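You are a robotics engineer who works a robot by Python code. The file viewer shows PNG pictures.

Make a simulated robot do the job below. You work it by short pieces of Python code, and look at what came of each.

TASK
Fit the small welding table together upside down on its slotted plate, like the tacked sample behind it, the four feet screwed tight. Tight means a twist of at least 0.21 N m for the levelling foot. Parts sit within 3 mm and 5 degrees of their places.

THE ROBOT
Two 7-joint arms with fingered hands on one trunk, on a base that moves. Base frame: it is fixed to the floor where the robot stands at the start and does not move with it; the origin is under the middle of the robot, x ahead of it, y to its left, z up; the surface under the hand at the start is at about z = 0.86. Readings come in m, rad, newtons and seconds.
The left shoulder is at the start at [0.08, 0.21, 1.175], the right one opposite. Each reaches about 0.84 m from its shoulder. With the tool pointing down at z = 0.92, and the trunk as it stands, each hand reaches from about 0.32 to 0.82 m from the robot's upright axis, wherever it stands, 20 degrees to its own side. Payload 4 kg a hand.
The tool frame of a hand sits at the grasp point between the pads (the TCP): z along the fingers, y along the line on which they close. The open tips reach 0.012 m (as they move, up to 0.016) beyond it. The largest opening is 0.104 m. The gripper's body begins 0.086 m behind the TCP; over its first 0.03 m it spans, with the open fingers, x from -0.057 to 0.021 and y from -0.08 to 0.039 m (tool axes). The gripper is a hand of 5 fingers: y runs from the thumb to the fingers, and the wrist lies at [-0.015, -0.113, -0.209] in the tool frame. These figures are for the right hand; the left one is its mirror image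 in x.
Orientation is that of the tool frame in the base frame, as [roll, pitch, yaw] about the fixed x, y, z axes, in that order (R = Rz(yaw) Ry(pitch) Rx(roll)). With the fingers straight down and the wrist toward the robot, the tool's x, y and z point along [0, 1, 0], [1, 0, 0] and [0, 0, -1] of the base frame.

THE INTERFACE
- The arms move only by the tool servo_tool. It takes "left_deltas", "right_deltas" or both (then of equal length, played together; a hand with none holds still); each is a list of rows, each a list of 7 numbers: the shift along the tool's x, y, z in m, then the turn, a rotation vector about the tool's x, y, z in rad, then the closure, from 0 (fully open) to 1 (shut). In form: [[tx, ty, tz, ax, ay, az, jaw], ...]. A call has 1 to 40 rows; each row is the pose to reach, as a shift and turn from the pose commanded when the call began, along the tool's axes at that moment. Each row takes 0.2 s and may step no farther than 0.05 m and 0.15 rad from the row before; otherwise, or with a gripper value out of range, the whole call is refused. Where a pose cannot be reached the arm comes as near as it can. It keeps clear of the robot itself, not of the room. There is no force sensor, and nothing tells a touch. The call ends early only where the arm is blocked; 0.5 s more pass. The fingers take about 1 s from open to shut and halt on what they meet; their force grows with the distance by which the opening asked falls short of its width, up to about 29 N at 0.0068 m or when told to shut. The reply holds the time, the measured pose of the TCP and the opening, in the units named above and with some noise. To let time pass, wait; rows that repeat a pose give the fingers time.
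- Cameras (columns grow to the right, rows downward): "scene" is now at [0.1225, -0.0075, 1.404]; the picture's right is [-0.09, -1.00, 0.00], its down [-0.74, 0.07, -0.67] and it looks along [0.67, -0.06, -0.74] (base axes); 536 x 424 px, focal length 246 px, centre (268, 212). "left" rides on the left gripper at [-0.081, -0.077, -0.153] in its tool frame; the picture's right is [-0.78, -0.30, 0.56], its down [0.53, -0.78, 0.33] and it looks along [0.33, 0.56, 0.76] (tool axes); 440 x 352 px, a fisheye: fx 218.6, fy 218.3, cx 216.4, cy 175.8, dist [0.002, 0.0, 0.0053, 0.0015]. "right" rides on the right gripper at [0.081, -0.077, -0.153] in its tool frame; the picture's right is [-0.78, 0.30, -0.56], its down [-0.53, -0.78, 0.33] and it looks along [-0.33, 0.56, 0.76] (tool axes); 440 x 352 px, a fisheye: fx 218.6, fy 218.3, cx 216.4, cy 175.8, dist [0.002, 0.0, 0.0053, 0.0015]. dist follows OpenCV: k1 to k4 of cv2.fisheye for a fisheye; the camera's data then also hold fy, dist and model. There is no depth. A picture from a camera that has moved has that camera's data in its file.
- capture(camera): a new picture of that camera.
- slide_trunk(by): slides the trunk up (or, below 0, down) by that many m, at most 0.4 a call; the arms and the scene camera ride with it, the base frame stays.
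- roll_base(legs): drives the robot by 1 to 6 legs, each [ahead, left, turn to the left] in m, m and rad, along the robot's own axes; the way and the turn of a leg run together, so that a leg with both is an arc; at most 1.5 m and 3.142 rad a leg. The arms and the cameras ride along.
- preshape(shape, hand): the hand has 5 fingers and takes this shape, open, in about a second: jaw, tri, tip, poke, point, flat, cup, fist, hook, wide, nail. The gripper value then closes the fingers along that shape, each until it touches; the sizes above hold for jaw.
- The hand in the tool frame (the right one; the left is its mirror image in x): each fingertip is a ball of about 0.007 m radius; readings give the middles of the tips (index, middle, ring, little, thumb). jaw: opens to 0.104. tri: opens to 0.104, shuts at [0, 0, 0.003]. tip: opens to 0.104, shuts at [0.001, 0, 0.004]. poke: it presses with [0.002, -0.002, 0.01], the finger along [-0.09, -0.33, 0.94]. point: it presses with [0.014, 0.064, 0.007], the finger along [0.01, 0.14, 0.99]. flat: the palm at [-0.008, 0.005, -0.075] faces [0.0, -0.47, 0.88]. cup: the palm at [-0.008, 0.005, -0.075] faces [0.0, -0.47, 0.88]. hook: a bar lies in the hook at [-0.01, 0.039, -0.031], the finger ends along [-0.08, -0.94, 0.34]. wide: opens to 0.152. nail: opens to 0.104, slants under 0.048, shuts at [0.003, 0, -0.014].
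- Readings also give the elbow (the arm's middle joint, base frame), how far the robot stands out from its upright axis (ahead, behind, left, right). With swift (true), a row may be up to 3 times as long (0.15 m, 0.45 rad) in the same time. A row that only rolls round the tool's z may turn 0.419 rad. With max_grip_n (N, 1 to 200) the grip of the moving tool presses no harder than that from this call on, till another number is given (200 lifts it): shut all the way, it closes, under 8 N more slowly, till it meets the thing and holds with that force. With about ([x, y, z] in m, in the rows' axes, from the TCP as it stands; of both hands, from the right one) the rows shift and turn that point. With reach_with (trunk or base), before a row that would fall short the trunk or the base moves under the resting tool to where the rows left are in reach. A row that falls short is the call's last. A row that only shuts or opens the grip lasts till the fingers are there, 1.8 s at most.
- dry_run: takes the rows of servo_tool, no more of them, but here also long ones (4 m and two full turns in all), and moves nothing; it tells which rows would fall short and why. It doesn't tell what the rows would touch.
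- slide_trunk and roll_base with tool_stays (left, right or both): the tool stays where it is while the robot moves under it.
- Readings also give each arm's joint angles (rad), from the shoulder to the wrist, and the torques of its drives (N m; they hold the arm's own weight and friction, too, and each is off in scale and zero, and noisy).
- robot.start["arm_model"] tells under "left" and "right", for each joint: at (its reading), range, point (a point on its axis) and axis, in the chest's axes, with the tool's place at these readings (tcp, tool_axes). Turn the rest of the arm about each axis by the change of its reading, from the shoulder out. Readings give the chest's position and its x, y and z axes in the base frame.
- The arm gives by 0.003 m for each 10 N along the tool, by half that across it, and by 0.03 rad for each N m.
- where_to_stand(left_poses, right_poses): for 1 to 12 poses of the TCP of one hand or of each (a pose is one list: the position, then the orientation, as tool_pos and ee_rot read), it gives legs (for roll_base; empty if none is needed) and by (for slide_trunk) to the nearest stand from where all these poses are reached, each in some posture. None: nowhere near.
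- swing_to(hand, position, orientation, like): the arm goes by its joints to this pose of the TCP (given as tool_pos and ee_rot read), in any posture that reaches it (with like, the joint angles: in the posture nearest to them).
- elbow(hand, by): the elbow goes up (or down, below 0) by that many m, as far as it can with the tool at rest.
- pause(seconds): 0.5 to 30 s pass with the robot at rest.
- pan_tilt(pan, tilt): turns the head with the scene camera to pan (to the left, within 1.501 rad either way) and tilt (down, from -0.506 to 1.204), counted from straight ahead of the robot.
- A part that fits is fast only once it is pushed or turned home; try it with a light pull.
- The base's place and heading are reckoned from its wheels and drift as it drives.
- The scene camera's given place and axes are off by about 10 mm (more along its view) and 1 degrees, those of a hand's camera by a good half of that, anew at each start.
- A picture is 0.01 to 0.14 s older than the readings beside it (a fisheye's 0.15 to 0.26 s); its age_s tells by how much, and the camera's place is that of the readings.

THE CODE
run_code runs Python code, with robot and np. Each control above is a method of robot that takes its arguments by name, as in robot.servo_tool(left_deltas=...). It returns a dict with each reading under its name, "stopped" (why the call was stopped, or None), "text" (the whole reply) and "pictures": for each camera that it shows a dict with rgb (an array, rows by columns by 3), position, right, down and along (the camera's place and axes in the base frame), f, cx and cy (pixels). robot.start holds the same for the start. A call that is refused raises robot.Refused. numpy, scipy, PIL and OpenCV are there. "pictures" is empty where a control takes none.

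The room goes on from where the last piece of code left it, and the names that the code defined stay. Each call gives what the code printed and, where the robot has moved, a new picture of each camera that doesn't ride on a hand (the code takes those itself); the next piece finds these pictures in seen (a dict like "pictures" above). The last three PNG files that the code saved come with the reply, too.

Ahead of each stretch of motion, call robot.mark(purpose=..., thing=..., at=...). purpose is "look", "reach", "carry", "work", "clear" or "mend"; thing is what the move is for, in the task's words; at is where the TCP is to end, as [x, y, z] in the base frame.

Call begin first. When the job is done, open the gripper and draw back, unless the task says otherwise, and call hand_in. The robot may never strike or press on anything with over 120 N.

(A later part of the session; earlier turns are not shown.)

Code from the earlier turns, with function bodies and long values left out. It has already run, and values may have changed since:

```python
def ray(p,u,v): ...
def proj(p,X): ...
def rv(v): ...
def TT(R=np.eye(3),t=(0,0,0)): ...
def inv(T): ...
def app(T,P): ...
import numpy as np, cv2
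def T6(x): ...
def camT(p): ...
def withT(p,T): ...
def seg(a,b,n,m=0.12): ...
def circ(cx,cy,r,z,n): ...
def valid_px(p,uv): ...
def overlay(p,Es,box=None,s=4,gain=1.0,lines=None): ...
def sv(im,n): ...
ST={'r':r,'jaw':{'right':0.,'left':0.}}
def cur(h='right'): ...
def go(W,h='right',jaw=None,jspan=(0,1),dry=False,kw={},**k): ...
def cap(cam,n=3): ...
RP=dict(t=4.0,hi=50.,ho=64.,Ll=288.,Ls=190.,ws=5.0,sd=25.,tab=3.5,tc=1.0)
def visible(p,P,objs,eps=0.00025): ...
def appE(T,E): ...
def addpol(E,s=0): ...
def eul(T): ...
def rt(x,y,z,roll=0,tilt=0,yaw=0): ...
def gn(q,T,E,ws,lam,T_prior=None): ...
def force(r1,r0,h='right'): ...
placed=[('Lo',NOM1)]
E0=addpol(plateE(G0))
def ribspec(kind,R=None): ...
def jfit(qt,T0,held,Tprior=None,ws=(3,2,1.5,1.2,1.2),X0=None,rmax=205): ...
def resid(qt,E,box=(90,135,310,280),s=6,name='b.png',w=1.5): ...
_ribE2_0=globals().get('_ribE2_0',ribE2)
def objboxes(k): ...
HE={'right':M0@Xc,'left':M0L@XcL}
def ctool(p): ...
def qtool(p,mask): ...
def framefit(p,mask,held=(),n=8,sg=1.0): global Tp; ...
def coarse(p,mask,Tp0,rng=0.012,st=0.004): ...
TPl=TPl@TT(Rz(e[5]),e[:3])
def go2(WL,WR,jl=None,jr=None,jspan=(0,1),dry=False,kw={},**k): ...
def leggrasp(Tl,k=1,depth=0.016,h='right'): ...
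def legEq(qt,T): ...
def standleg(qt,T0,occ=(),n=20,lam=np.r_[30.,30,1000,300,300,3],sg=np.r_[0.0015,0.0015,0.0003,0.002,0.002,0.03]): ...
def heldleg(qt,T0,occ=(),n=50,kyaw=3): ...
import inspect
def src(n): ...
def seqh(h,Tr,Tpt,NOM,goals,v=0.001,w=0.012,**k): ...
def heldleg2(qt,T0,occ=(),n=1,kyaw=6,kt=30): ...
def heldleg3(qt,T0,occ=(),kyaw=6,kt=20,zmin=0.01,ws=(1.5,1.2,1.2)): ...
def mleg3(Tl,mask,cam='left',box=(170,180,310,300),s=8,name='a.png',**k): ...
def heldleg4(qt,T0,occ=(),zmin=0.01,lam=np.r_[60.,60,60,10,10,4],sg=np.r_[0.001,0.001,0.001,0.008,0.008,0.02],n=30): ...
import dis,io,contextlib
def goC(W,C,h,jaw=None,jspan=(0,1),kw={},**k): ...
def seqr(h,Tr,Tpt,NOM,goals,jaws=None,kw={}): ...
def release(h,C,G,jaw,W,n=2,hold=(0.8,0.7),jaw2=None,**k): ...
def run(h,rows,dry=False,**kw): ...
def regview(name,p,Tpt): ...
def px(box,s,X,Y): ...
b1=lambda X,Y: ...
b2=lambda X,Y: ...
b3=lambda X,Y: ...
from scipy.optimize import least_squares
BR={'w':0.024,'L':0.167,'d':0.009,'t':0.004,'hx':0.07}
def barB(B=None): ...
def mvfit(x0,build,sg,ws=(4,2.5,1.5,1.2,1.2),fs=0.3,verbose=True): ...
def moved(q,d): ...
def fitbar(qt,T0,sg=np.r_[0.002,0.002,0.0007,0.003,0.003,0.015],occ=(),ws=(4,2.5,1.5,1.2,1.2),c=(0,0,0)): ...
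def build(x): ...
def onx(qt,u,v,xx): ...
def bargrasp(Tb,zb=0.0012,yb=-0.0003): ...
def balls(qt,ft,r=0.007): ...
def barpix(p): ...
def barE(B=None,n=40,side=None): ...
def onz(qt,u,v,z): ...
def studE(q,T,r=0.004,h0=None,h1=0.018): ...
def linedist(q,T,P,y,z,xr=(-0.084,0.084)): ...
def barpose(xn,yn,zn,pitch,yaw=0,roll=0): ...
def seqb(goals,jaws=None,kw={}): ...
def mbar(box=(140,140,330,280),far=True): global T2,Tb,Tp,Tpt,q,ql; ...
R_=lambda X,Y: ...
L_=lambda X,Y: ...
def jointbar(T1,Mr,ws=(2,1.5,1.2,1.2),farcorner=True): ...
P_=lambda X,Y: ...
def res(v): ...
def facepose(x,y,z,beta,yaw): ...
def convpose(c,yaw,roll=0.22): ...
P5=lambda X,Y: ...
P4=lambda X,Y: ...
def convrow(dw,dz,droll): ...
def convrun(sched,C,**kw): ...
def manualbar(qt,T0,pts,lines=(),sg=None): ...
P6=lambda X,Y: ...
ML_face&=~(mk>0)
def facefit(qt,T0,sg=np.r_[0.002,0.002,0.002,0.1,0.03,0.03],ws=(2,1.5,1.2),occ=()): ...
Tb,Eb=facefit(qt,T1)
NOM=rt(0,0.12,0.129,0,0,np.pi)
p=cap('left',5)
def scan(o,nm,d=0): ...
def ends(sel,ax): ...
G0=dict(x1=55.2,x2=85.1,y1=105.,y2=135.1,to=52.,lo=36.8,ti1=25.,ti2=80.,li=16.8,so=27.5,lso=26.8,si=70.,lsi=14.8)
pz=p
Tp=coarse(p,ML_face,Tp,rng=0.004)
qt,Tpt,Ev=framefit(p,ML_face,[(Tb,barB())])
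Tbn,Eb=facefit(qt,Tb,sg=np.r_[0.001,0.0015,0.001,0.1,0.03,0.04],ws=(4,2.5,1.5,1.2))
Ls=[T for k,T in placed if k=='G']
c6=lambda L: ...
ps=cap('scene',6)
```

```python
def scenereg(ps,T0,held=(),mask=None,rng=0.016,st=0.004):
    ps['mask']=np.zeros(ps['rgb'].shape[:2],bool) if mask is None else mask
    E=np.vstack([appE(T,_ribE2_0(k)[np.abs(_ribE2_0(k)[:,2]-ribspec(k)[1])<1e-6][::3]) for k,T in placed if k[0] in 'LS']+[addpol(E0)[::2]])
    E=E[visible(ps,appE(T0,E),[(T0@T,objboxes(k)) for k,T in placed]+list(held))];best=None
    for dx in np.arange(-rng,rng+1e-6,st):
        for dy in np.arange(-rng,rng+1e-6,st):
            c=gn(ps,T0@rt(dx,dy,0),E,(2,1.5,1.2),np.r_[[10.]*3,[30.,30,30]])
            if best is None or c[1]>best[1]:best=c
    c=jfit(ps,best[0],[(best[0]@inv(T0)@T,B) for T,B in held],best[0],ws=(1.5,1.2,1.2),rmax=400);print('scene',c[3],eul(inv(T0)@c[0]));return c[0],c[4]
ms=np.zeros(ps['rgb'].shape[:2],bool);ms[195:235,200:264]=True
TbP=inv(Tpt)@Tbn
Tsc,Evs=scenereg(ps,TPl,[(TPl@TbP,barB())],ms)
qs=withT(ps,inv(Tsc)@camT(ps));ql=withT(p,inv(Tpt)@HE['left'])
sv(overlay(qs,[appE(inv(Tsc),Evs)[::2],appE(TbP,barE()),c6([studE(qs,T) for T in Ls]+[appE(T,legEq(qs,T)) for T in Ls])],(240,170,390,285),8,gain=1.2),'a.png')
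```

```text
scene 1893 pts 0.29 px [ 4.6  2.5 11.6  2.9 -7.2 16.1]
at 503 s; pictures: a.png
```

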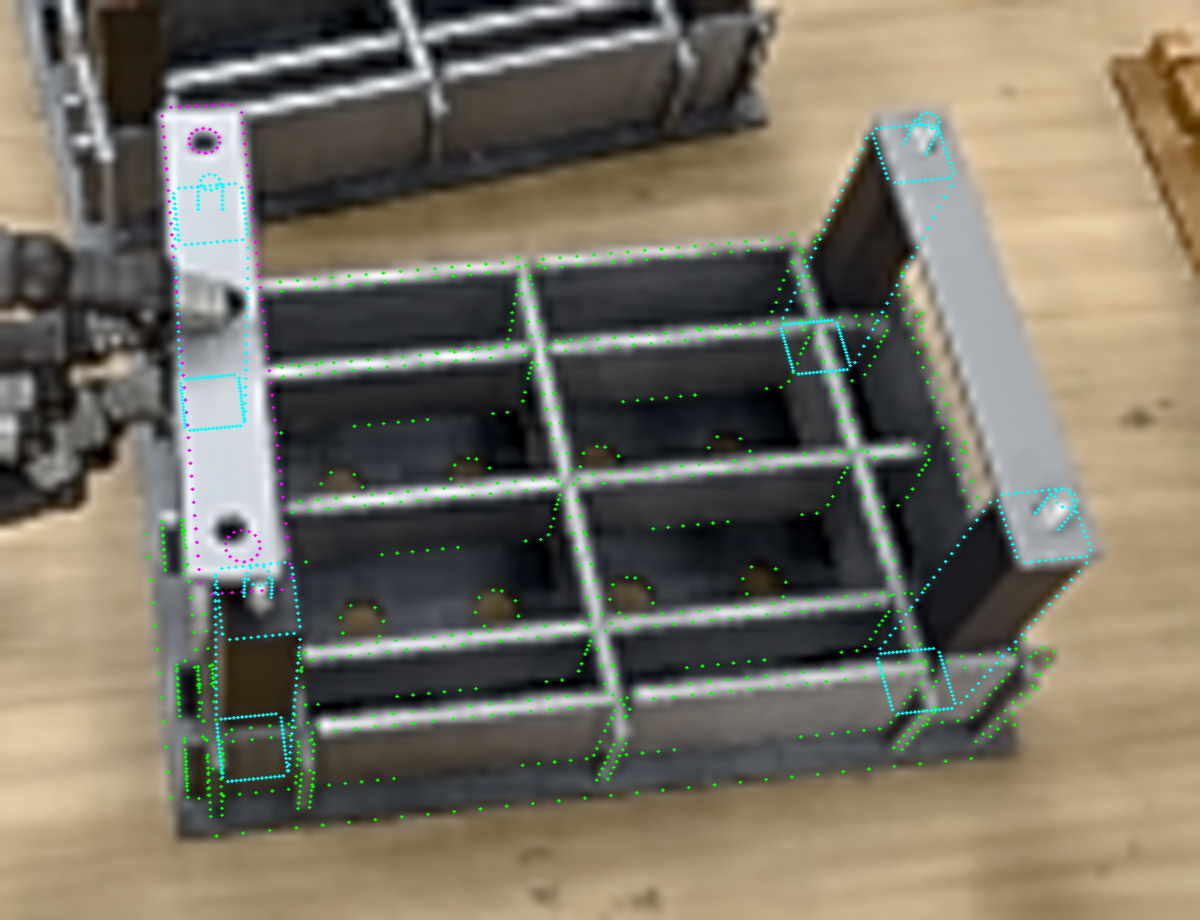

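```python
PA=lambda X,Y:px((225,125),12,X,Y);PB=lambda X,Y:px((135,235),16,X,Y);PC=lambda X,Y:px((220,170),9,X,Y)
Tm=manualbar(ql,TbP,dict(nf=PA(770,374),nn=PA(848,556),h=PA(657,582),ff=PB(140,353),fn=PB(412,432),h2=PB(415,305)),[(-1,PA(0,928)),(1,PA(230,1022))],sg=np.r_[0.01,0.01,0.01,0.3,0.3,0.3])
print(eul(inv(NOM)@Tm))
def faceE():
    a=BR['L']/2;b=BR['w']/2-0.0003;t=BR['t']
    return c6([seg((-a,b,t),(a,b,t),70,0.01),seg((-a,-b,t),(a,-b,t),70,0.01),seg((-a,-b,0),(a,-b,0),70,0.01),seg((a,-b,t),(a,b,t),12,0.12),seg((-a,-b,t),(-a,b,t),8,0.12),circ(0.07,0,0.0048,t,10),circ(-0.07,0,0.0048,t,14)])
def jointface(ql,qs,T0,ws=(2,1.5,1.2,1.2),holes=True,off=(0,0,0)):
    El=faceE();El=El if holes else El[:-24];El=El[valid_px(ql,proj(ql,app(T0,El[:,:3])))]
    Es=barE();Es=Es if holes else Es[:-28];Es=Es[np.abs(Es[:,0]+0.004)>0.025]
    qq=dict(qs);qq['mask']=np.zeros_like(qs['mask'])
    x,sd=mvfit(np.r_[np.zeros(6),off],lambda x:[(ql,appE(T0@T6(x[:6]),El)),(qq,appE(TT(t=x[6:])@T0@T6(x[:6]),Es))],np.r_[0.002,0.002,0.002,0.1,0.05,0.05,0.002,0.0006,0.002],ws=ws)
    T=T0@T6(x[:6]);print('bar vs place',eul(inv(NOM)@T),'scene off',(x[6:]*1000).round(1),'sd',(sd*1000).round(1));print('holes',(app(T,np.array([[-0.07,0,0],[0.07,0,0]]))*1000).round(1).ravel())
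    sv(overlay(ql,[appE(T,El),c6([studE(ql,T_) for T_ in Ls[2:]])],(135,130,315,270),6,gain=1.4),'a.png')
    sv(overlay(qs,[appE(TT(t=x[6:])@T,Es),c6([studE(qs,TT(t=x[6:])@T_) for T_ in Ls[2:]])],(245,175,300,260),12,gain=1.1),'b.png');return T,x[6:]
ql['mask']=ML_face
T2,soff=jointface(ql,qs,Tm)
# far-left stud top from the left view
print('FL stud top ray at y=120:',);d=ray(ql,*PA(545,385));o=ql['position'];print(((o+d*(0.12-o[1])/d[1])*1000).round(1))
d=ray(ql,*PA(455,258));print('base',((o+d*(0.12-o[1])/d[1])*1000).round(1))
```

```text
manual [-0.3  0.2  0.6  0.2  0.3  0.2 -0.1 -0.1 -0.1  0.4  0.4  0.2 -0.  -1.2] [ -0.7   0.2   0.3  80.4 -78.9 -29.9]
[  1.1  -3.3  38.5  49.6 -76.3 -49. ]
234 pts 0.26 px
bar vs place [  1.2  -4.7  39.   17.6 -69.6 -38.9] scene off [-0.1  0.4  2.4] sd [0.1 0.3 0.2 5.  1.7 2.1 0.7 0.3 1.2]
holes [ 68.6 121.9 163.2 -70.9 127.5 172.9]
FL stud top ray at y=120:
[ 69.7 120.  145.5]
base [ 69.4 120.  129.8]
at 503 s; pictures: a.png, b.png
```

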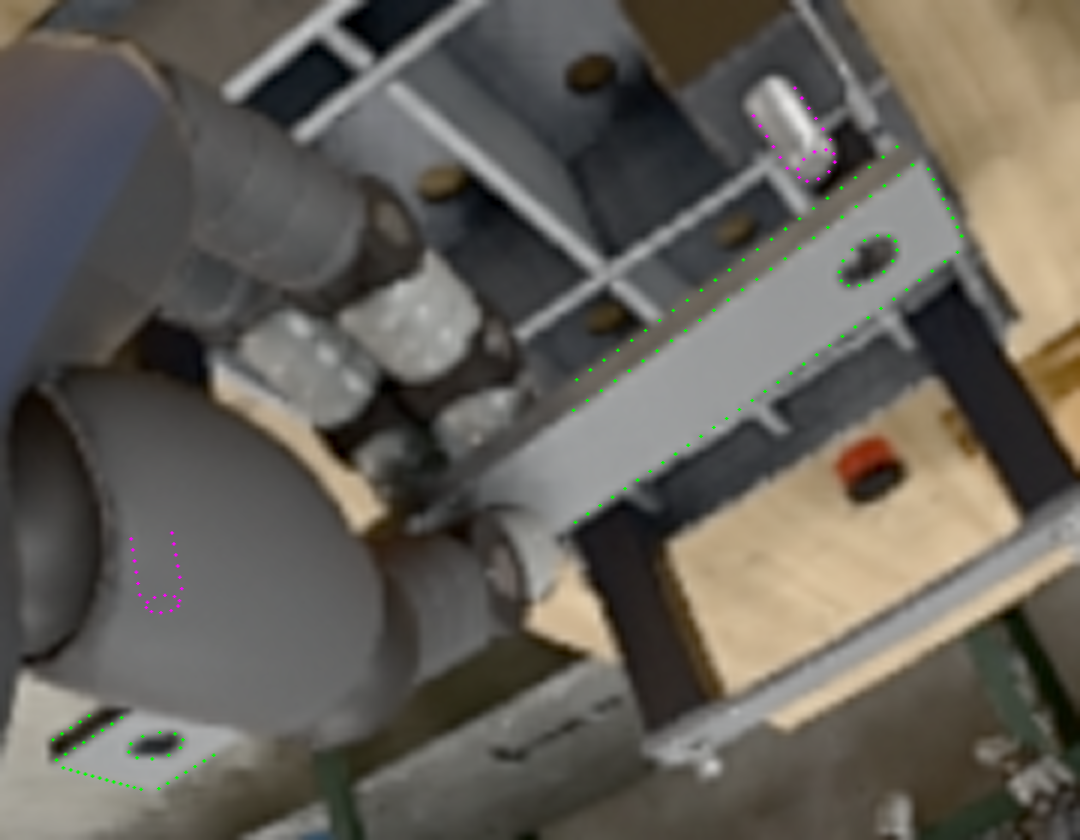

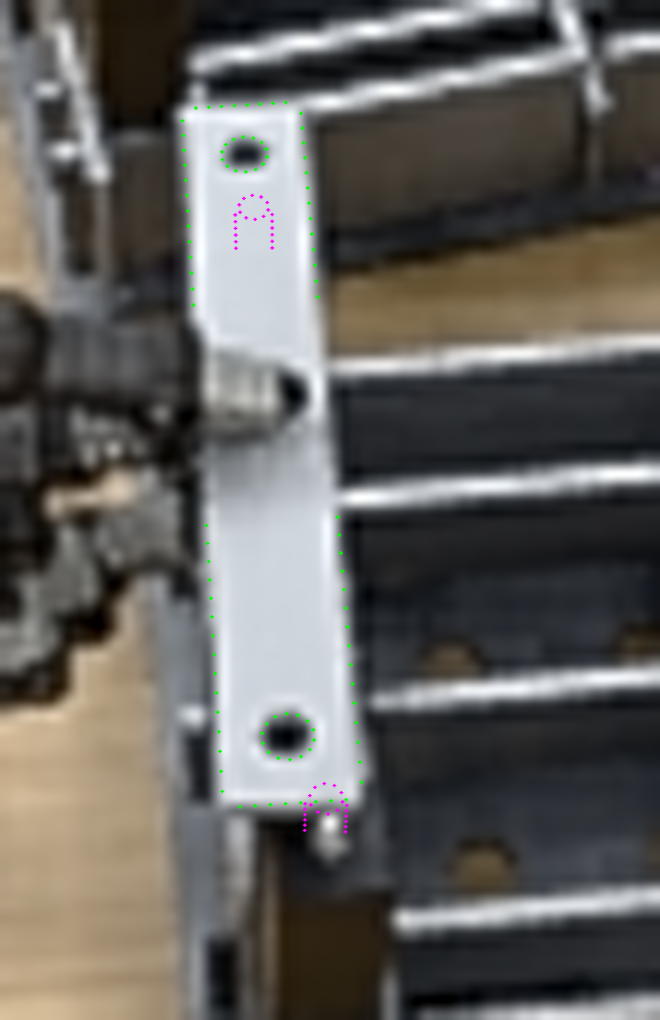

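```python
Tb=Tpt@T2
A=cur('left');G=A@Tpt@NOM@barpose(0,0,0.0215,-0.045,0,0)@inv(Tb)
robot.mark(purpose='carry',thing='bar',at=list(G[:3,3]))
go([G],'left',v=0.005,w=0.02)
def mface(holes=True,ws=(3,2,1.5,1.2,1.2)):
    global Tpt,Tb,T2,ql,qs,soff,p,ps
    p=cap('left',5);ps=cap('scene',5);qt,Tpt,Ev=framefit(p,ML_face,[(Tb,barB())])
    ql=withT(p,inv(Tpt)@HE['left']);ql['mask']=ML_face;T1=inv(Tpt)@Tb
    ps['mask']=ms2;c=jfit(ps,Tsc,[(Tsc@T1,barB())],Tsc,ws=(1.5,1.2,1.2),rmax=400);qs=withT(ps,inv(c[0])@camT(ps));print('scene',c[3],eul(inv(Tsc)@c[0]))
    print('if rigid',eul(inv(NOM)@T1))
    T2,soff=jointface(ql,qs,T1,ws=ws,holes=holes,off=soff);Tb=Tpt@T2
ms2=ms.copy();ms2[195:250,200:264]=True
mface()
```

```text
Traceback (most recent call last):
  File "code294", line 7, in mface
    p=cap('left',5);ps=cap('scene',5);qt,Tpt,Ev=framefit(p,ML_face,[(Tb,barB())])
                                                ~~~~~~~~^^^^^^^^^^^^^^^^^^^^^^^^^
  File "code179", line 10, in framefit
    qt=qtool(p,mask);T0=inv(ctool(p))@Tp;Ta,_,_=reffit(qt,T0,placed,list(held),n=n);c=jfit(qt,Ta,list(held),T0)
                                                                                      ~~~~^^^^^^^^^^^^^^^^^^^^^
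  File "code139", line 12, in jfit
    E=ribE2(k);Es.append(E[sel(appE(T@Tk,E),0.00025,[(T,PB)])])
                           ~~~^^^^^^^^^^^^^^^^^^^^^^^^^^^^^^^
  File "code139", line 9, in sel
    uv=proj(qt,Ew[:,:3]);return visible(qt,Ew,held,eps=-0.0015)&visible(qt,Ew,ob+list(hb),eps=eps)&(np.hypot(uv[:,0]-qt['cx'],uv[:,1]-qt['cy'])<rmax)&valid_px(qt,uv)
                                                                ~~~~~~~^^^^^^^^^^^^^^^^^^^^^^^^^^^
TypeError: 'function' object is not subscriptable
at 504 s; pictures: scene
```

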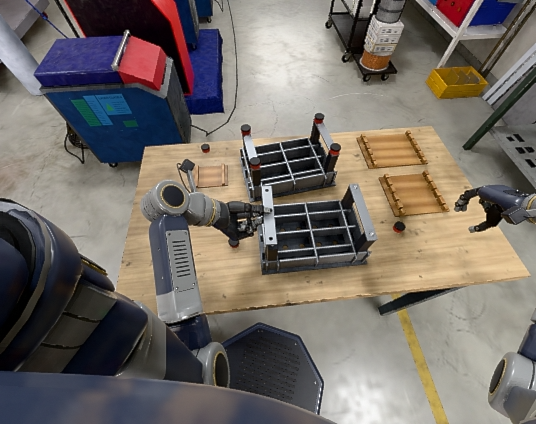

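```python
hx,hy=np.abs(E0[:,0]).max(),np.abs(E0[:,1]).max();print(hx,hy,E0[:,2].min())
PB=np.array([[-hx,-hy,-0.004,hx,hy,0.0]])
def names(co):
    s=set(i.argval for i in dis.get_instructions(co) if i.opname=='LOAD_GLOBAL')
    for c in co.co_consts:
        if hasattr(c,'co_names'): s|=names(c)
    return s
need=set();todo=['framefit','coarse','jfit','go','go2','cap','overlay','sv','force','show','mfit','visible','objboxes','frameE','ik2','chestT','PPh','shiftP','mvfit','qtool','ctool','legEq','withT','eul','yawrange','standT']
while todo:
    n=todo.pop()
    if n in need or n not in globals(): continue
    need.add(n);f=globals()[n]
    if inspect.isfunction(f): todo+=list(names(f.__code__))
print(sorted(n for n in need if not inspect.isfunction(globals()[n])));print(sorted(n for n in need if inspect.isfunction(globals()[n])))
KEEP={n:globals()[n] for n in need}
mface()
```

```text
0.1002 0.15009999999999998 0.0
['AM', 'E0', 'G0', 'HE', 'Image', 'LG', 'M0', 'M0L', 'OBJB', 'PB', 'QN', 'RD', 'RP', 'Rot', 'ST', 'TPH', 'TPl', 'Tp', 'cv2', 'np', 'placed', 'robot']
['PPh', 'Rdown', 'Rz', 'T6', 'TT', '_r2', '_ribE2_0', '_ribspec0', 'addpol', 'app', 'appE', 'camT', 'camtool', 'cap', 'chestT', 'coarse', 'ctool', 'cur', 'dist', 'eul', 'find_edges', 'fixp', 'fk', 'force', 'frameE', 'framefit', 'gn', 'go', 'go2', 'ik2', 'interp', 'inv', 'jac', 'jfit', 'least_squares', 'legB', 'legE', 'legEq', 'mfit', 'mkrows', 'mvfit', 'objboxes', 'overlay', 'path', 'proj', 'qtool', 'rect', 'reffit', 'ribE2', 'ribE3', 'ribboxes', 'ribspec', 'rt', 'rv', 'seg', 'shiftP', 'show', 'standT', 'sv', 'tgtC', 'toolT', 'u8', 'upd', 'v6', 'valid_px', 'visible', 'withT', 'yawrange']
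frame 790 pts 0.39 px [  2.8  -4.8  -6.7  12.6 -23.6  26.8]
scene 1790 pts 0.29 px [-0.   0.2  0.1  1.  -0.9  0.5]
if rigid [ -1.   -2.2  25.9  -4.4 -46.9  -6.7]
223 pts 0.19 px
bar vs place [ -1.1  -0.5  24.9  10.1 -63.8 -31.3] scene off [-1.7  0.1  3.8] sd [0.1 0.3 0.2 4.6 1.8 2.2 0.7 0.3 1.2]
holes [ 70.9 118.3 149.5 -68.7 122.8 158.4]
at 504 s; pictures: a.png, b.png
```

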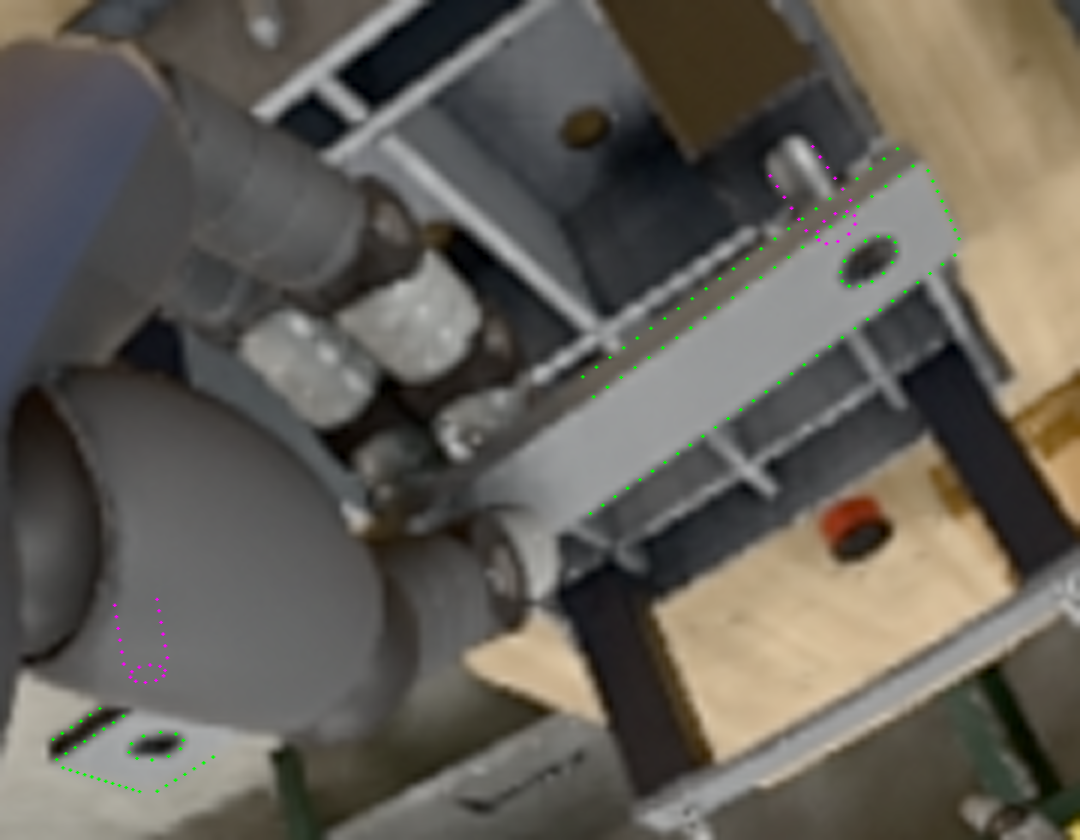

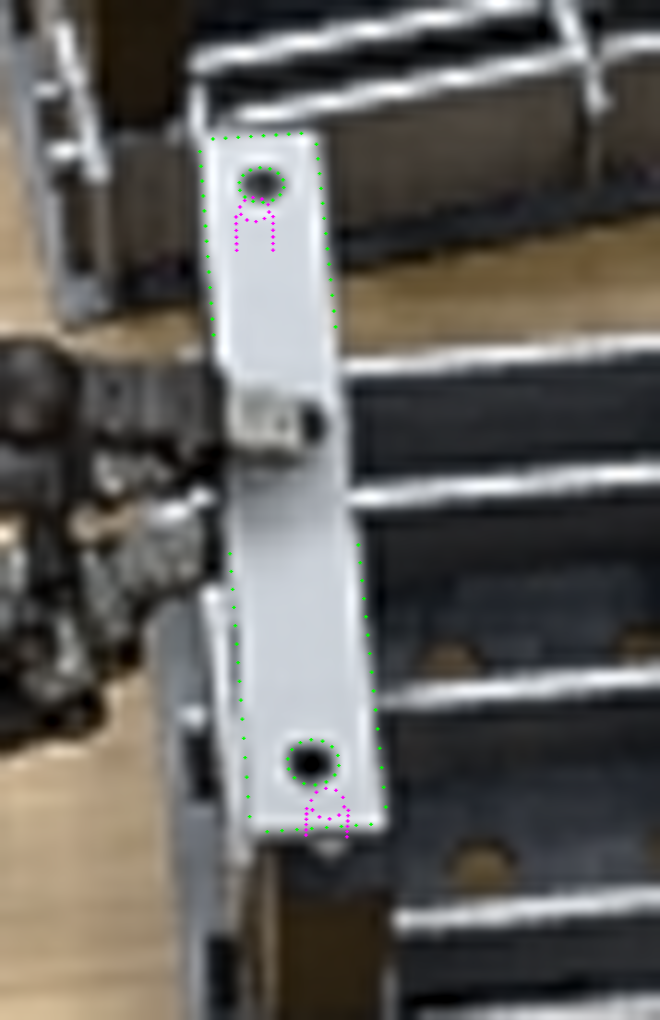

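```python
print('hand moved',eul(inv(ctool(pz))@ctool(p)),'asked',eul(inv(A)@G))
def crop(p,b,s): return cv2.resize(p['rgb'][b[1]:b[3],b[0]:b[2]].astype(np.float32),None,fx=s,fy=s,interpolation=cv2.INTER_CUBIC).clip(0,255).astype(np.uint8)
a1,a2=crop(pz,(138,243,178,266),14),crop(p,(138,243,178,266),14);b1,b2=crop(pz,(262,150,302,185),14),crop(p,(262,150,302,185),14)
im=np.vstack([np.hstack([a1,a2]),np.hstack([b1,b2])])
for y in range(0,im.shape[0],70): im[y,::4]=(255,0,0)
for x in range(0,im.shape[1],70): im[::4,x]=(255,0,0)
sv(im,'a.png')
Ev2=appE(inv(Tpt),jfit(qtool(p,ML_face),Tpt,[(Tb,barB())],Tpt)[4])
resid(ql,Ev2,(150,50,330,240),6,'b.png')
```

```text
hand moved [  2.2  16.3   6.4 -19.9 -36.3  24.5] asked [ -0.4  13.7   5.8 -17.9 -40.6  21.6]
at 504 s; pictures: a.png, b.png
```

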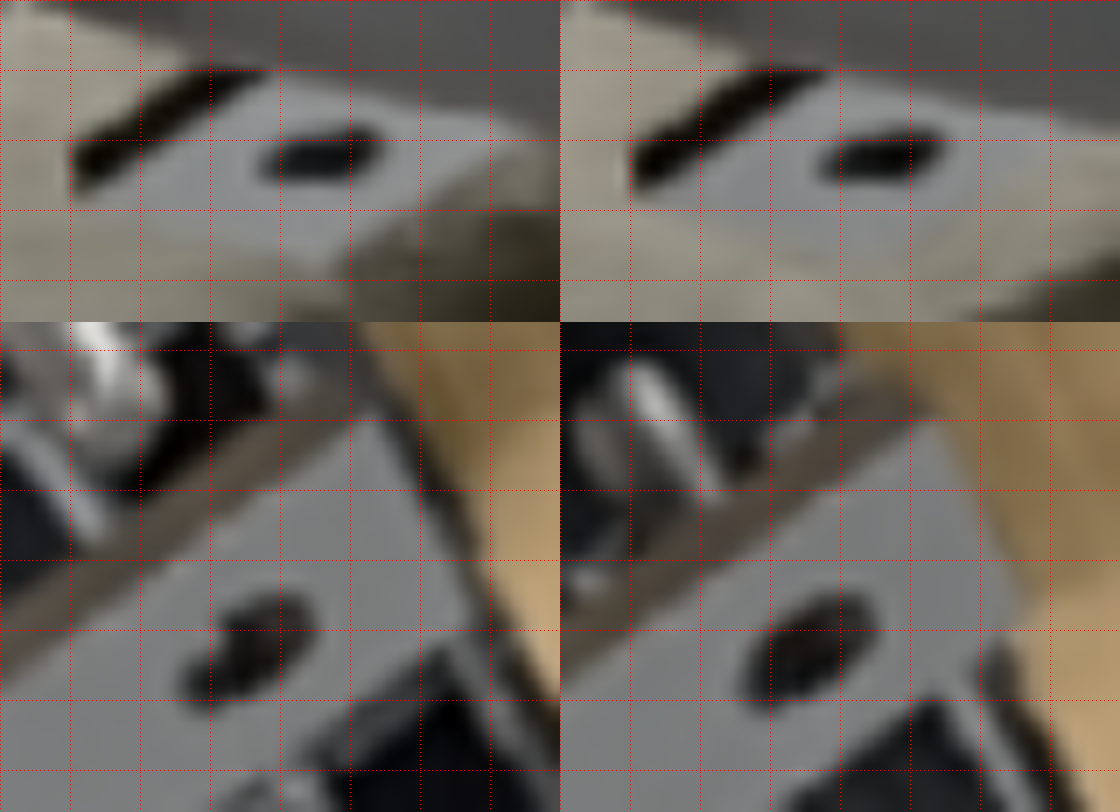

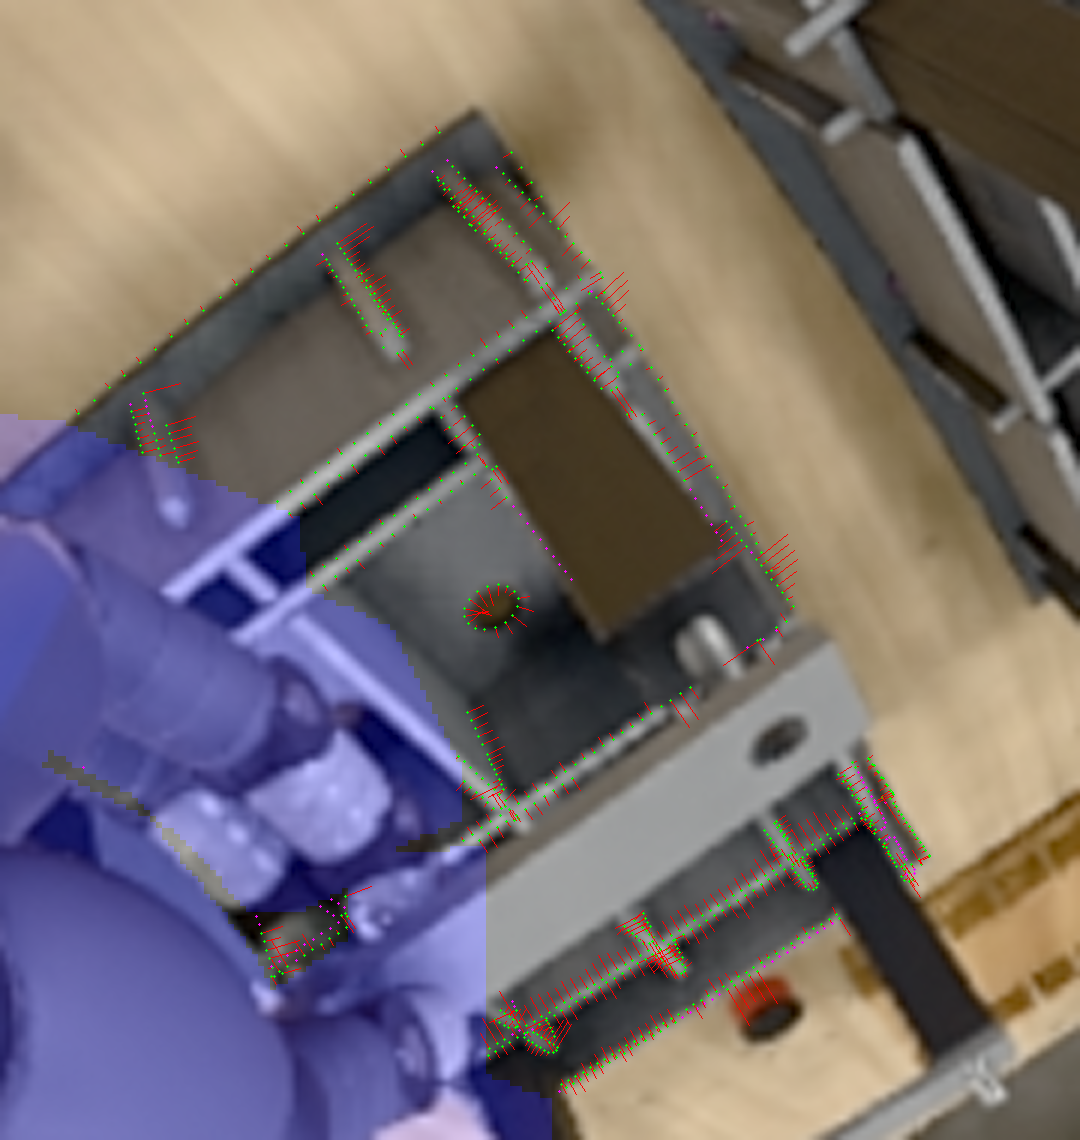

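```python
g1=cv2.cvtColor(np.asarray(pz['rgb']).clip(0,255).astype(np.uint8),cv2.COLOR_RGB2GRAY);g2=cv2.cvtColor(np.asarray(p['rgb']).clip(0,255).astype(np.uint8),cv2.COLOR_RGB2GRAY)
mk=np.zeros_like(g1);mk[275:345,150:370]=255;mk[200:300,345:420]=255
f1=cv2.goodFeaturesToTrack(g1,200,0.02,5,mask=mk);f2,st_,er=cv2.calcOpticalFlowPyrLK(g1,g2,f1,None,winSize=(15,15),maxLevel=3)
qa=qtool(pz,ML_face);d1=np.array([ray(qa,*u) for u in f1[:,0]]);d2=np.array([ray(qa,*u) for u in f2[:,0]]);d1/=np.linalg.norm(d1,axis=1,keepdims=True);d2/=np.linalg.norm(d2,axis=1,keepdims=True)
tt=(inv(ctool(pz))@ctool(p)@HE['left'])[:3,3]-HE['left'][:3,3]
def rr(v):
    X=d1/v[3]*1.0-tt;X/=np.linalg.norm(X,axis=1,keepdims=True);return ((d2@rv(v[:3]).T-X)*218).ravel()
r=least_squares(rr,[0,0,0,0.4],loss='cauchy',f_scale=0.4);print('rot from background',(r.x[:3]*1000).round(1),'1/dist',r.x[3].round(2),np.median(np.abs(r.fun)).round(2),len(d1))
def allE(q,T0):
    o=[appE(T,legEq(q,T0@T))[:,:6] for k,T in placed if k=='G']+[appE(T,barE(side=None)) for k,T in placed if k=='B']
    return addpol(np.vstack(o))
def reg2(p,mask,T0,held,n=40,seed=0):
    qt=qtool(p,mask);ob=[(T0@T,objboxes(k)) for k,T in placed]
    E=np.vstack([appE(T,_ribE2_0(k)[np.abs(_ribE2_0(k)[:,2]-ribspec(k)[1])<1e-6][::2]) for k,T in placed if k[0] in 'LS']+[addpol(E0),allE(qt,T0)])
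    Ew=appE(T0,E);E=E[visible(qt,Ew,ob)&visible(qt,Ew,held,eps=-0.002)&valid_px(qt,proj(qt,Ew[:,:3]))]
    rs=np.random.RandomState(seed);C=[]
    for i in range(n):
        c0=app(inv(T0),qt['position']);D=TT(t=c0)@T6(rs.randn(6)*np.r_[0.002,0.002,0.002,0.006,0.006,0.008]*(i>0))@TT(t=-c0)
        C.append(gn(qt,T0@D,E,(4,3,2,1.5,1.2),np.r_[[10.]*3,[5.,5,5]]))
    C.sort(key=lambda c:-c[1])
    for c in C[:3]: print(round(c[1]),c[2],round(c[3],2),eul(inv(TPl)@ctool(p)@c[0]))
    return qt,C[0][0],E
for p_ in (pz,p):
    qt,T_,E=reg2(p_,ML_face,inv(ctool(p_))@Tp,[(Tb,barB())])
resid(qt,appE(T_,E),(150,50,340,270),5,'b.png')
```

```text
rot from background [-20.6 -33.8  21.4] 1/dist 0.23 0.15 162
2062 578 0.46 [  5.3  -1.4  -1.7  12.7 -18.7  26.7]
2059 579 0.47 [  5.2  -0.7  -1.1  18.3 -18.9  26.9]
2056 576 0.46 [  5.2  -0.8  -1.2  17.4 -18.9  26.9]
1920 537 0.43 [  2.8  -3.4  -4.6  18.2 -21.2  29.2]
1919 535 0.4 [  2.8  -3.4  -4.6  18.2 -21.2  29.2]
1919 540 0.43 [  2.8  -3.4  -4.7  18.2 -20.8  29.1]
at 504 s; pictures: b.png
```

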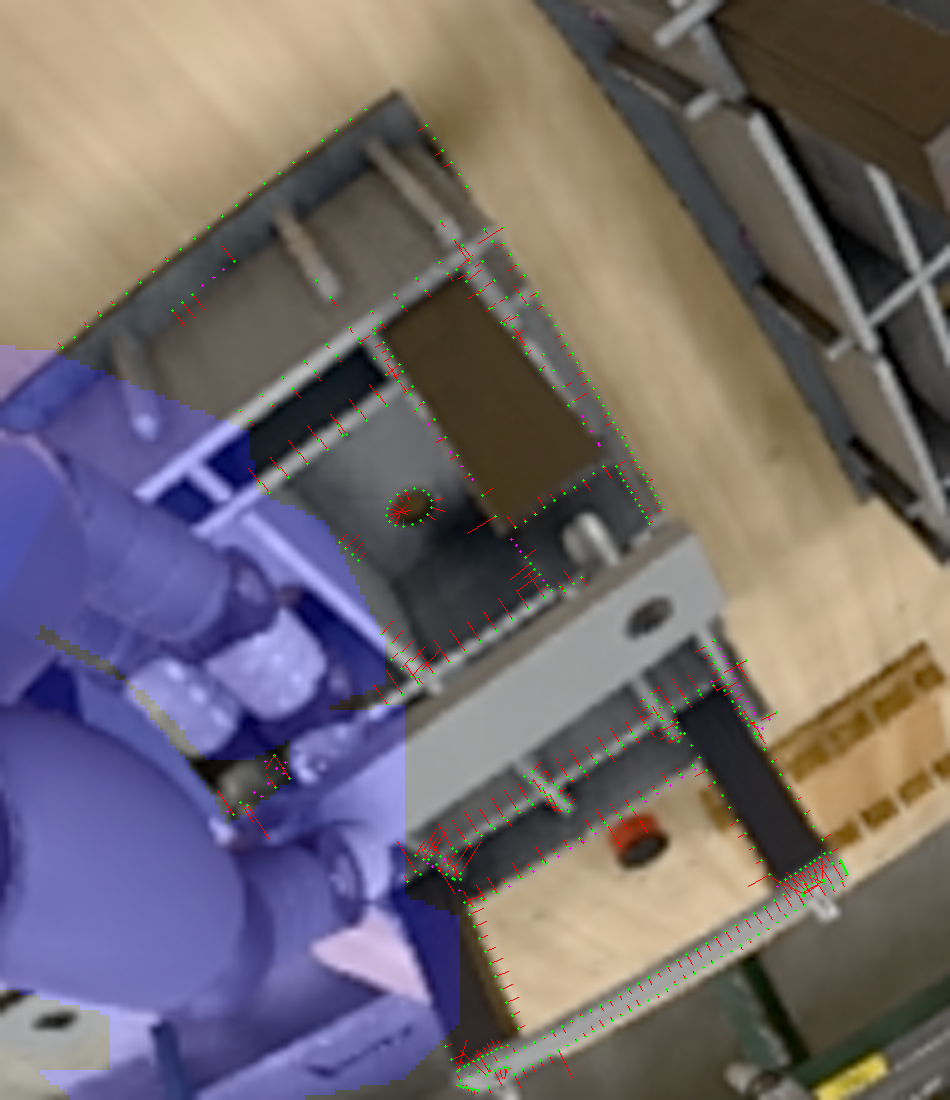

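```python
A=cur('left');pz=p
G=A@Tpt@NOM@barpose(0.0002,0.0002,0.0200,-0.05,0.002,0)@inv(Tb)
go([G],'left',v=0.002,w=0.014,nmin=3);print('asked',eul(inv(A)@G),'got',eul(inv(A)@cur('left')))
def mface(holes=True,ws=(3,2,1.5,1.2,1.2)):
    global Tpt,Tb,T2,ql,qs,soff,p,ps,Tp
    p=cap('left',5);ps=cap('scene',5);qt,Tpt,E=reg2(p,ML_face,inv(ctool(p))@Tp,[(Tb,barB())],n=16);Tp=ctool(p)@Tpt
    ql=withT(p,inv(Tpt)@HE['left']);ql['mask']=ML_face;T1=inv(Tpt)@Tb
    ps['mask']=ms2;c=jfit(ps,Tsc,[(Tsc@T1,barB())],Tsc,ws=(1.5,1.2,1.2),rmax=400);qs=withT(ps,inv(c[0])@camT(ps));print('scene',c[3],eul(inv(Tsc)@c[0]))
    print('if rigid',eul(inv(NOM)@T1))
    T2,soff=jointface(ql,qs,T1,ws=ws,holes=holes,off=(-0.001,0.0002,0.003));Tb=Tpt@T2
mface()
```

```text
asked [  1.6   1.1   0.8 -11.  -34.2  10.6] got [  2.2   0.9  -0.9 -12.3 -38.4   2. ]
2012 520 0.38 [  5.5  -1.5  -4.   22.1 -22.4  33.8]
2010 520 0.38 [  5.5  -1.5  -4.   22.  -22.3  33.7]
2009 520 0.39 [  5.5  -1.5  -4.   22.1 -22.3  33.7]
scene 1806 pts 0.29 px [-0.1  0.2  0.4  2.1 -0.7  0.4]
if rigid [  0.2   2.   19.9   7.7 -52.3  -0.7]
205 pts 0.18 px
bar vs place [  0.3   0.3  21.2  26.8 -21.   -3.7] scene off [-0.5  0.6  3. ] sd [0.2 0.4 0.3 6.6 1.9 2.  0.7 0.4 1.2]
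holes [ 69.7 119.4 148.7 -70.3 120.  151.6]
at 506 s; pictures: scene, a.png, b.png
```

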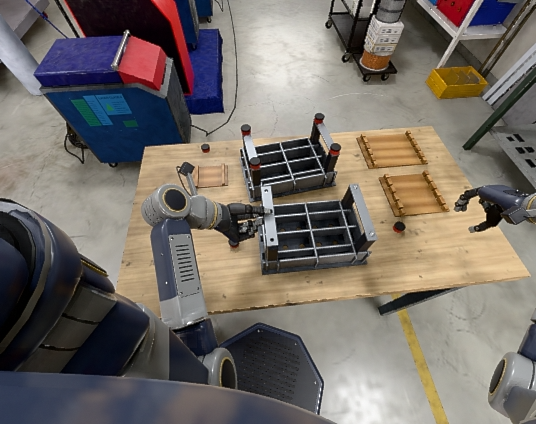

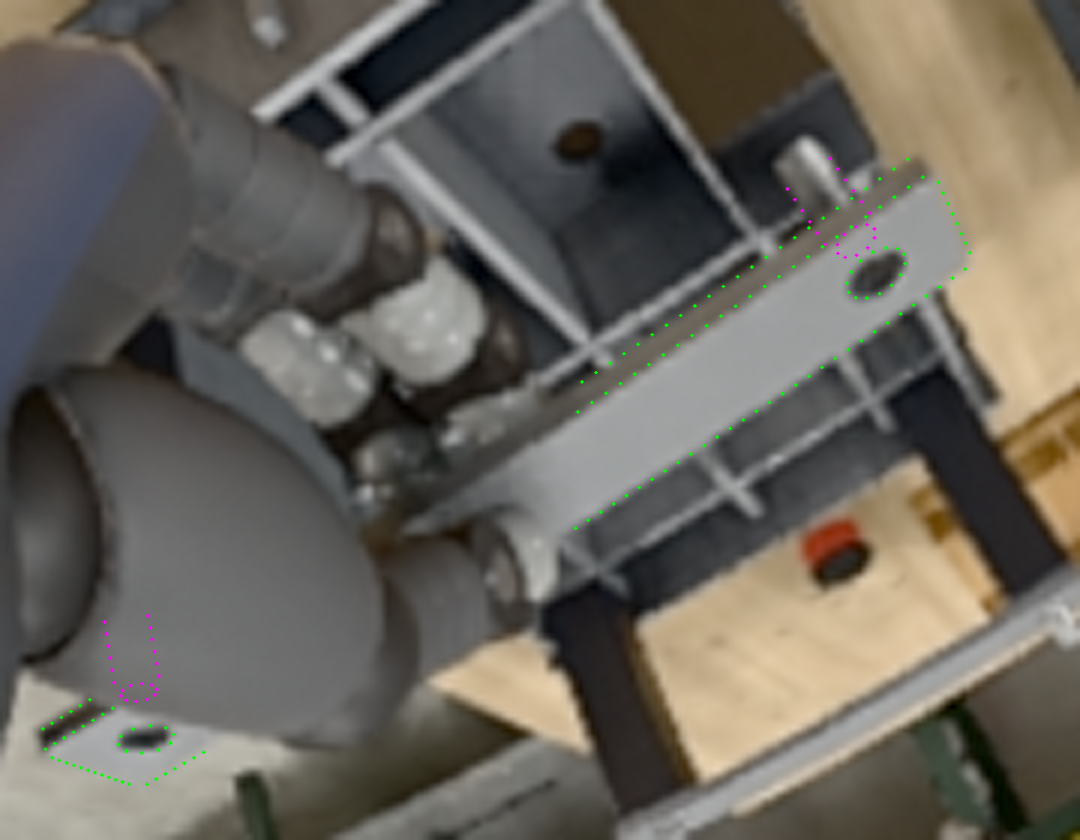

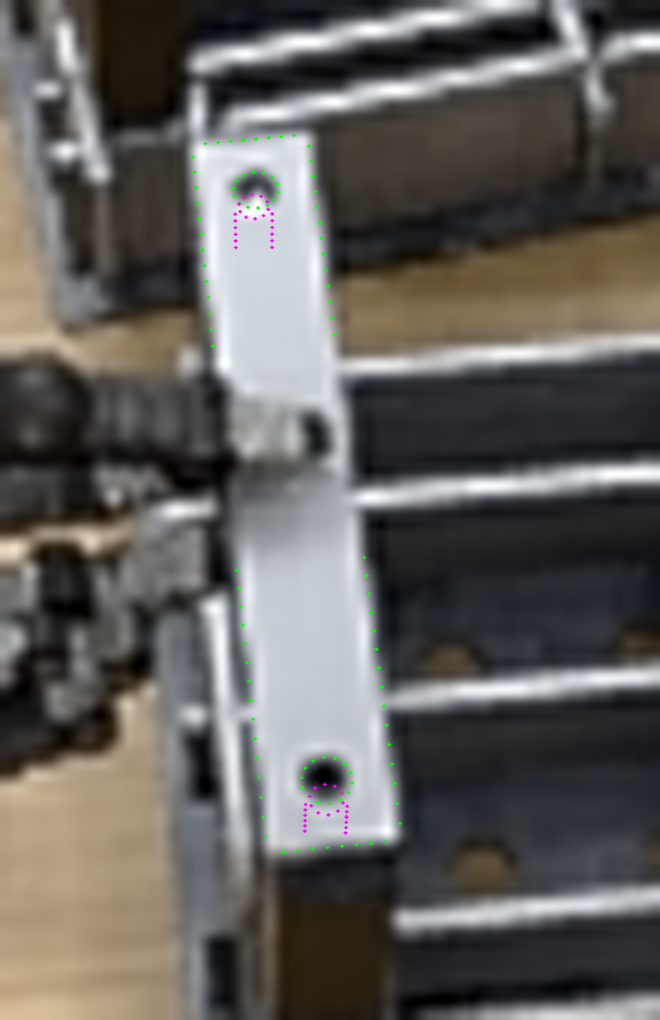

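```python
r0=ST['r']
seqb([(0.0003,0.0,z,-0.021,-0.002,0.015) for z in (0.0185,0.017,0.015,0.013,0.011,0.0095)])
print('F',force(ST['r'],r0,'left'))
mface(holes=False,ws=(4,3,2,1.5,1.2,1.2))
```

```text
asked [  0.7  10.1   0.8 -11.8  -1.    1.1] got [  0.6  10.2   2.8 -10.7   2.7   2.4]
F [-0.1 -0.1 -0. ]
1834 488 0.45 [  3.3  -2.1  -4.5  16.8 -20.6  24.8]
1834 490 0.45 [  3.3  -2.1  -4.5  16.9 -20.6  24.8]
1834 489 0.46 [  3.3  -2.1  -4.5  16.8 -20.5  24.8]
scene 1796 pts 0.28 px [ 0.3  0.1 -0.7  1.1 -1.1 -0. ]
if rigid [  0.3   0.7  12.3  11.8 -22.4   3.8]
187 pts 0.18 px
bar vs place [  0.1   0.4  12.6  -9.6 -41.2 -12.1] scene off [-0.6  0.5  3.1] sd [0.3 0.5 0.3 4.9 2.  2.3 0.8 0.5 1.2]
holes [ 69.8 118.8 138.7 -70.  120.4 144.5]
at 507 s; pictures: scene, a.png, b.png
```

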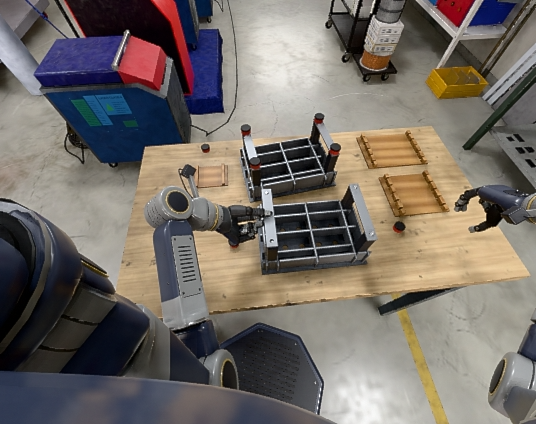

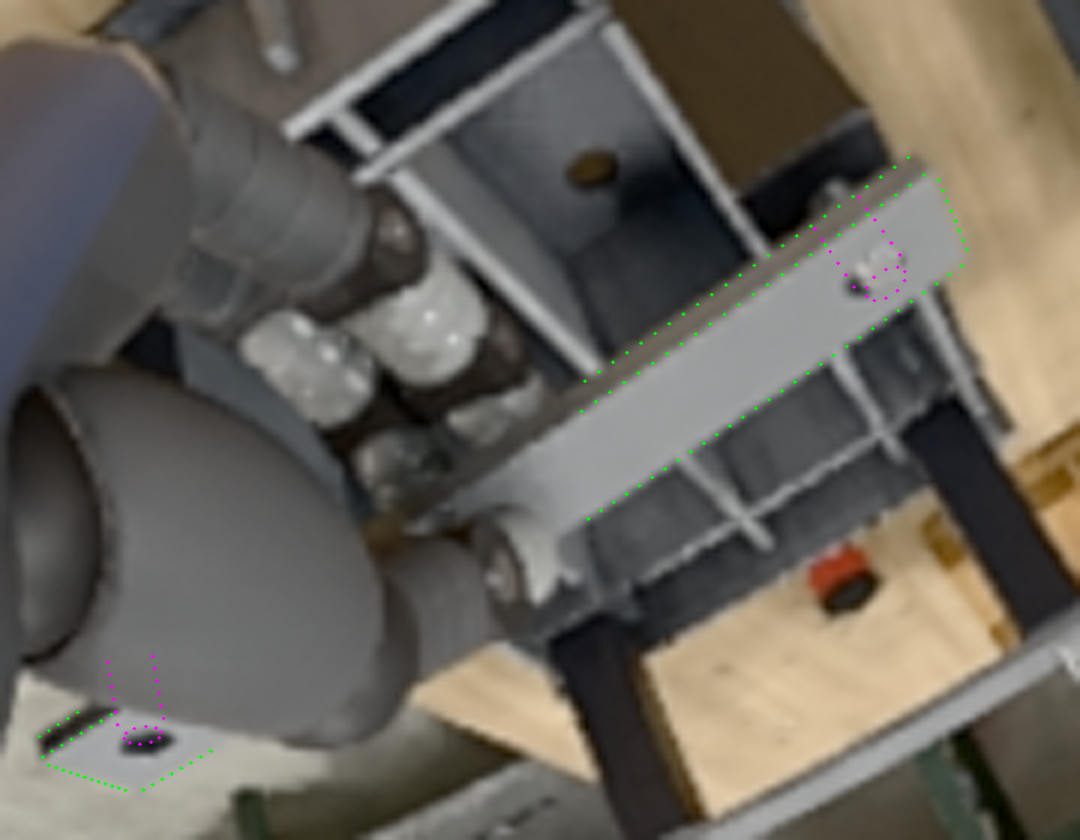

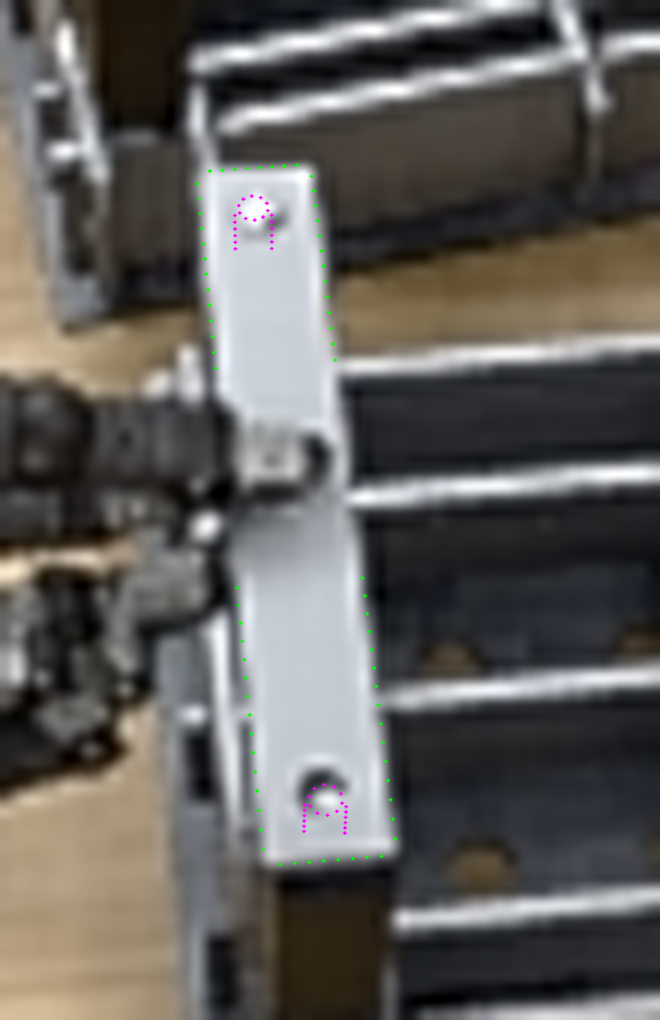

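```python
r0=ST['r']
seqb([(0.0,0.0006,0.0085,-0.038,-0.004,0),(0,0.0004,0.007,-0.032,0.0,0),(0,0.0003,0.005,-0.025,0.001,0),(0,0.0002,0.003,-0.018,0.001,0),(0,0.0002,0.0018,-0.01,0,0),(0,0.0002,0.001,-0.004,0,0)])
print('F',force(ST['r'],r0,'left'))
mface(holes=False,ws=(5,4,3,2,1.5,1.2,1.2))
```

```text
asked [  0.8  11.1   1.2  12.5 -17.6  34.1] got [  0.2   8.6  -0.   15.7 -22.2  43.7]
F [ -1.5  -0.4 -10.6]
1876 477 0.36 [  4.2  -2.2  -2.2  18.5 -21.1  26.2]
1874 476 0.36 [  4.2  -2.2  -2.2  18.4 -21.1  26.3]
1874 476 0.37 [  4.2  -2.2  -2.2  18.5 -21.   26.3]
scene 1812 pts 0.30 px [ 0.3  0.1 -0.3  1.7 -2.7  1. ]
if rigid [-0.8  0.3  3.7  4.6  4.6  0.4]
155 pts 0.32 px
bar vs place [ -7.3   1.3   4.1  69.2 -62.    0.8] scene off [-2.9  0.9 -1. ] sd [0.6 0.5 0.3 8.9 3.1 2.5 1.1 0.5 1.5]
holes [ 77.2 118.4 128.8 -62.5 118.9 137.4]
at 509 s; pictures: scene, a.png, b.png
```

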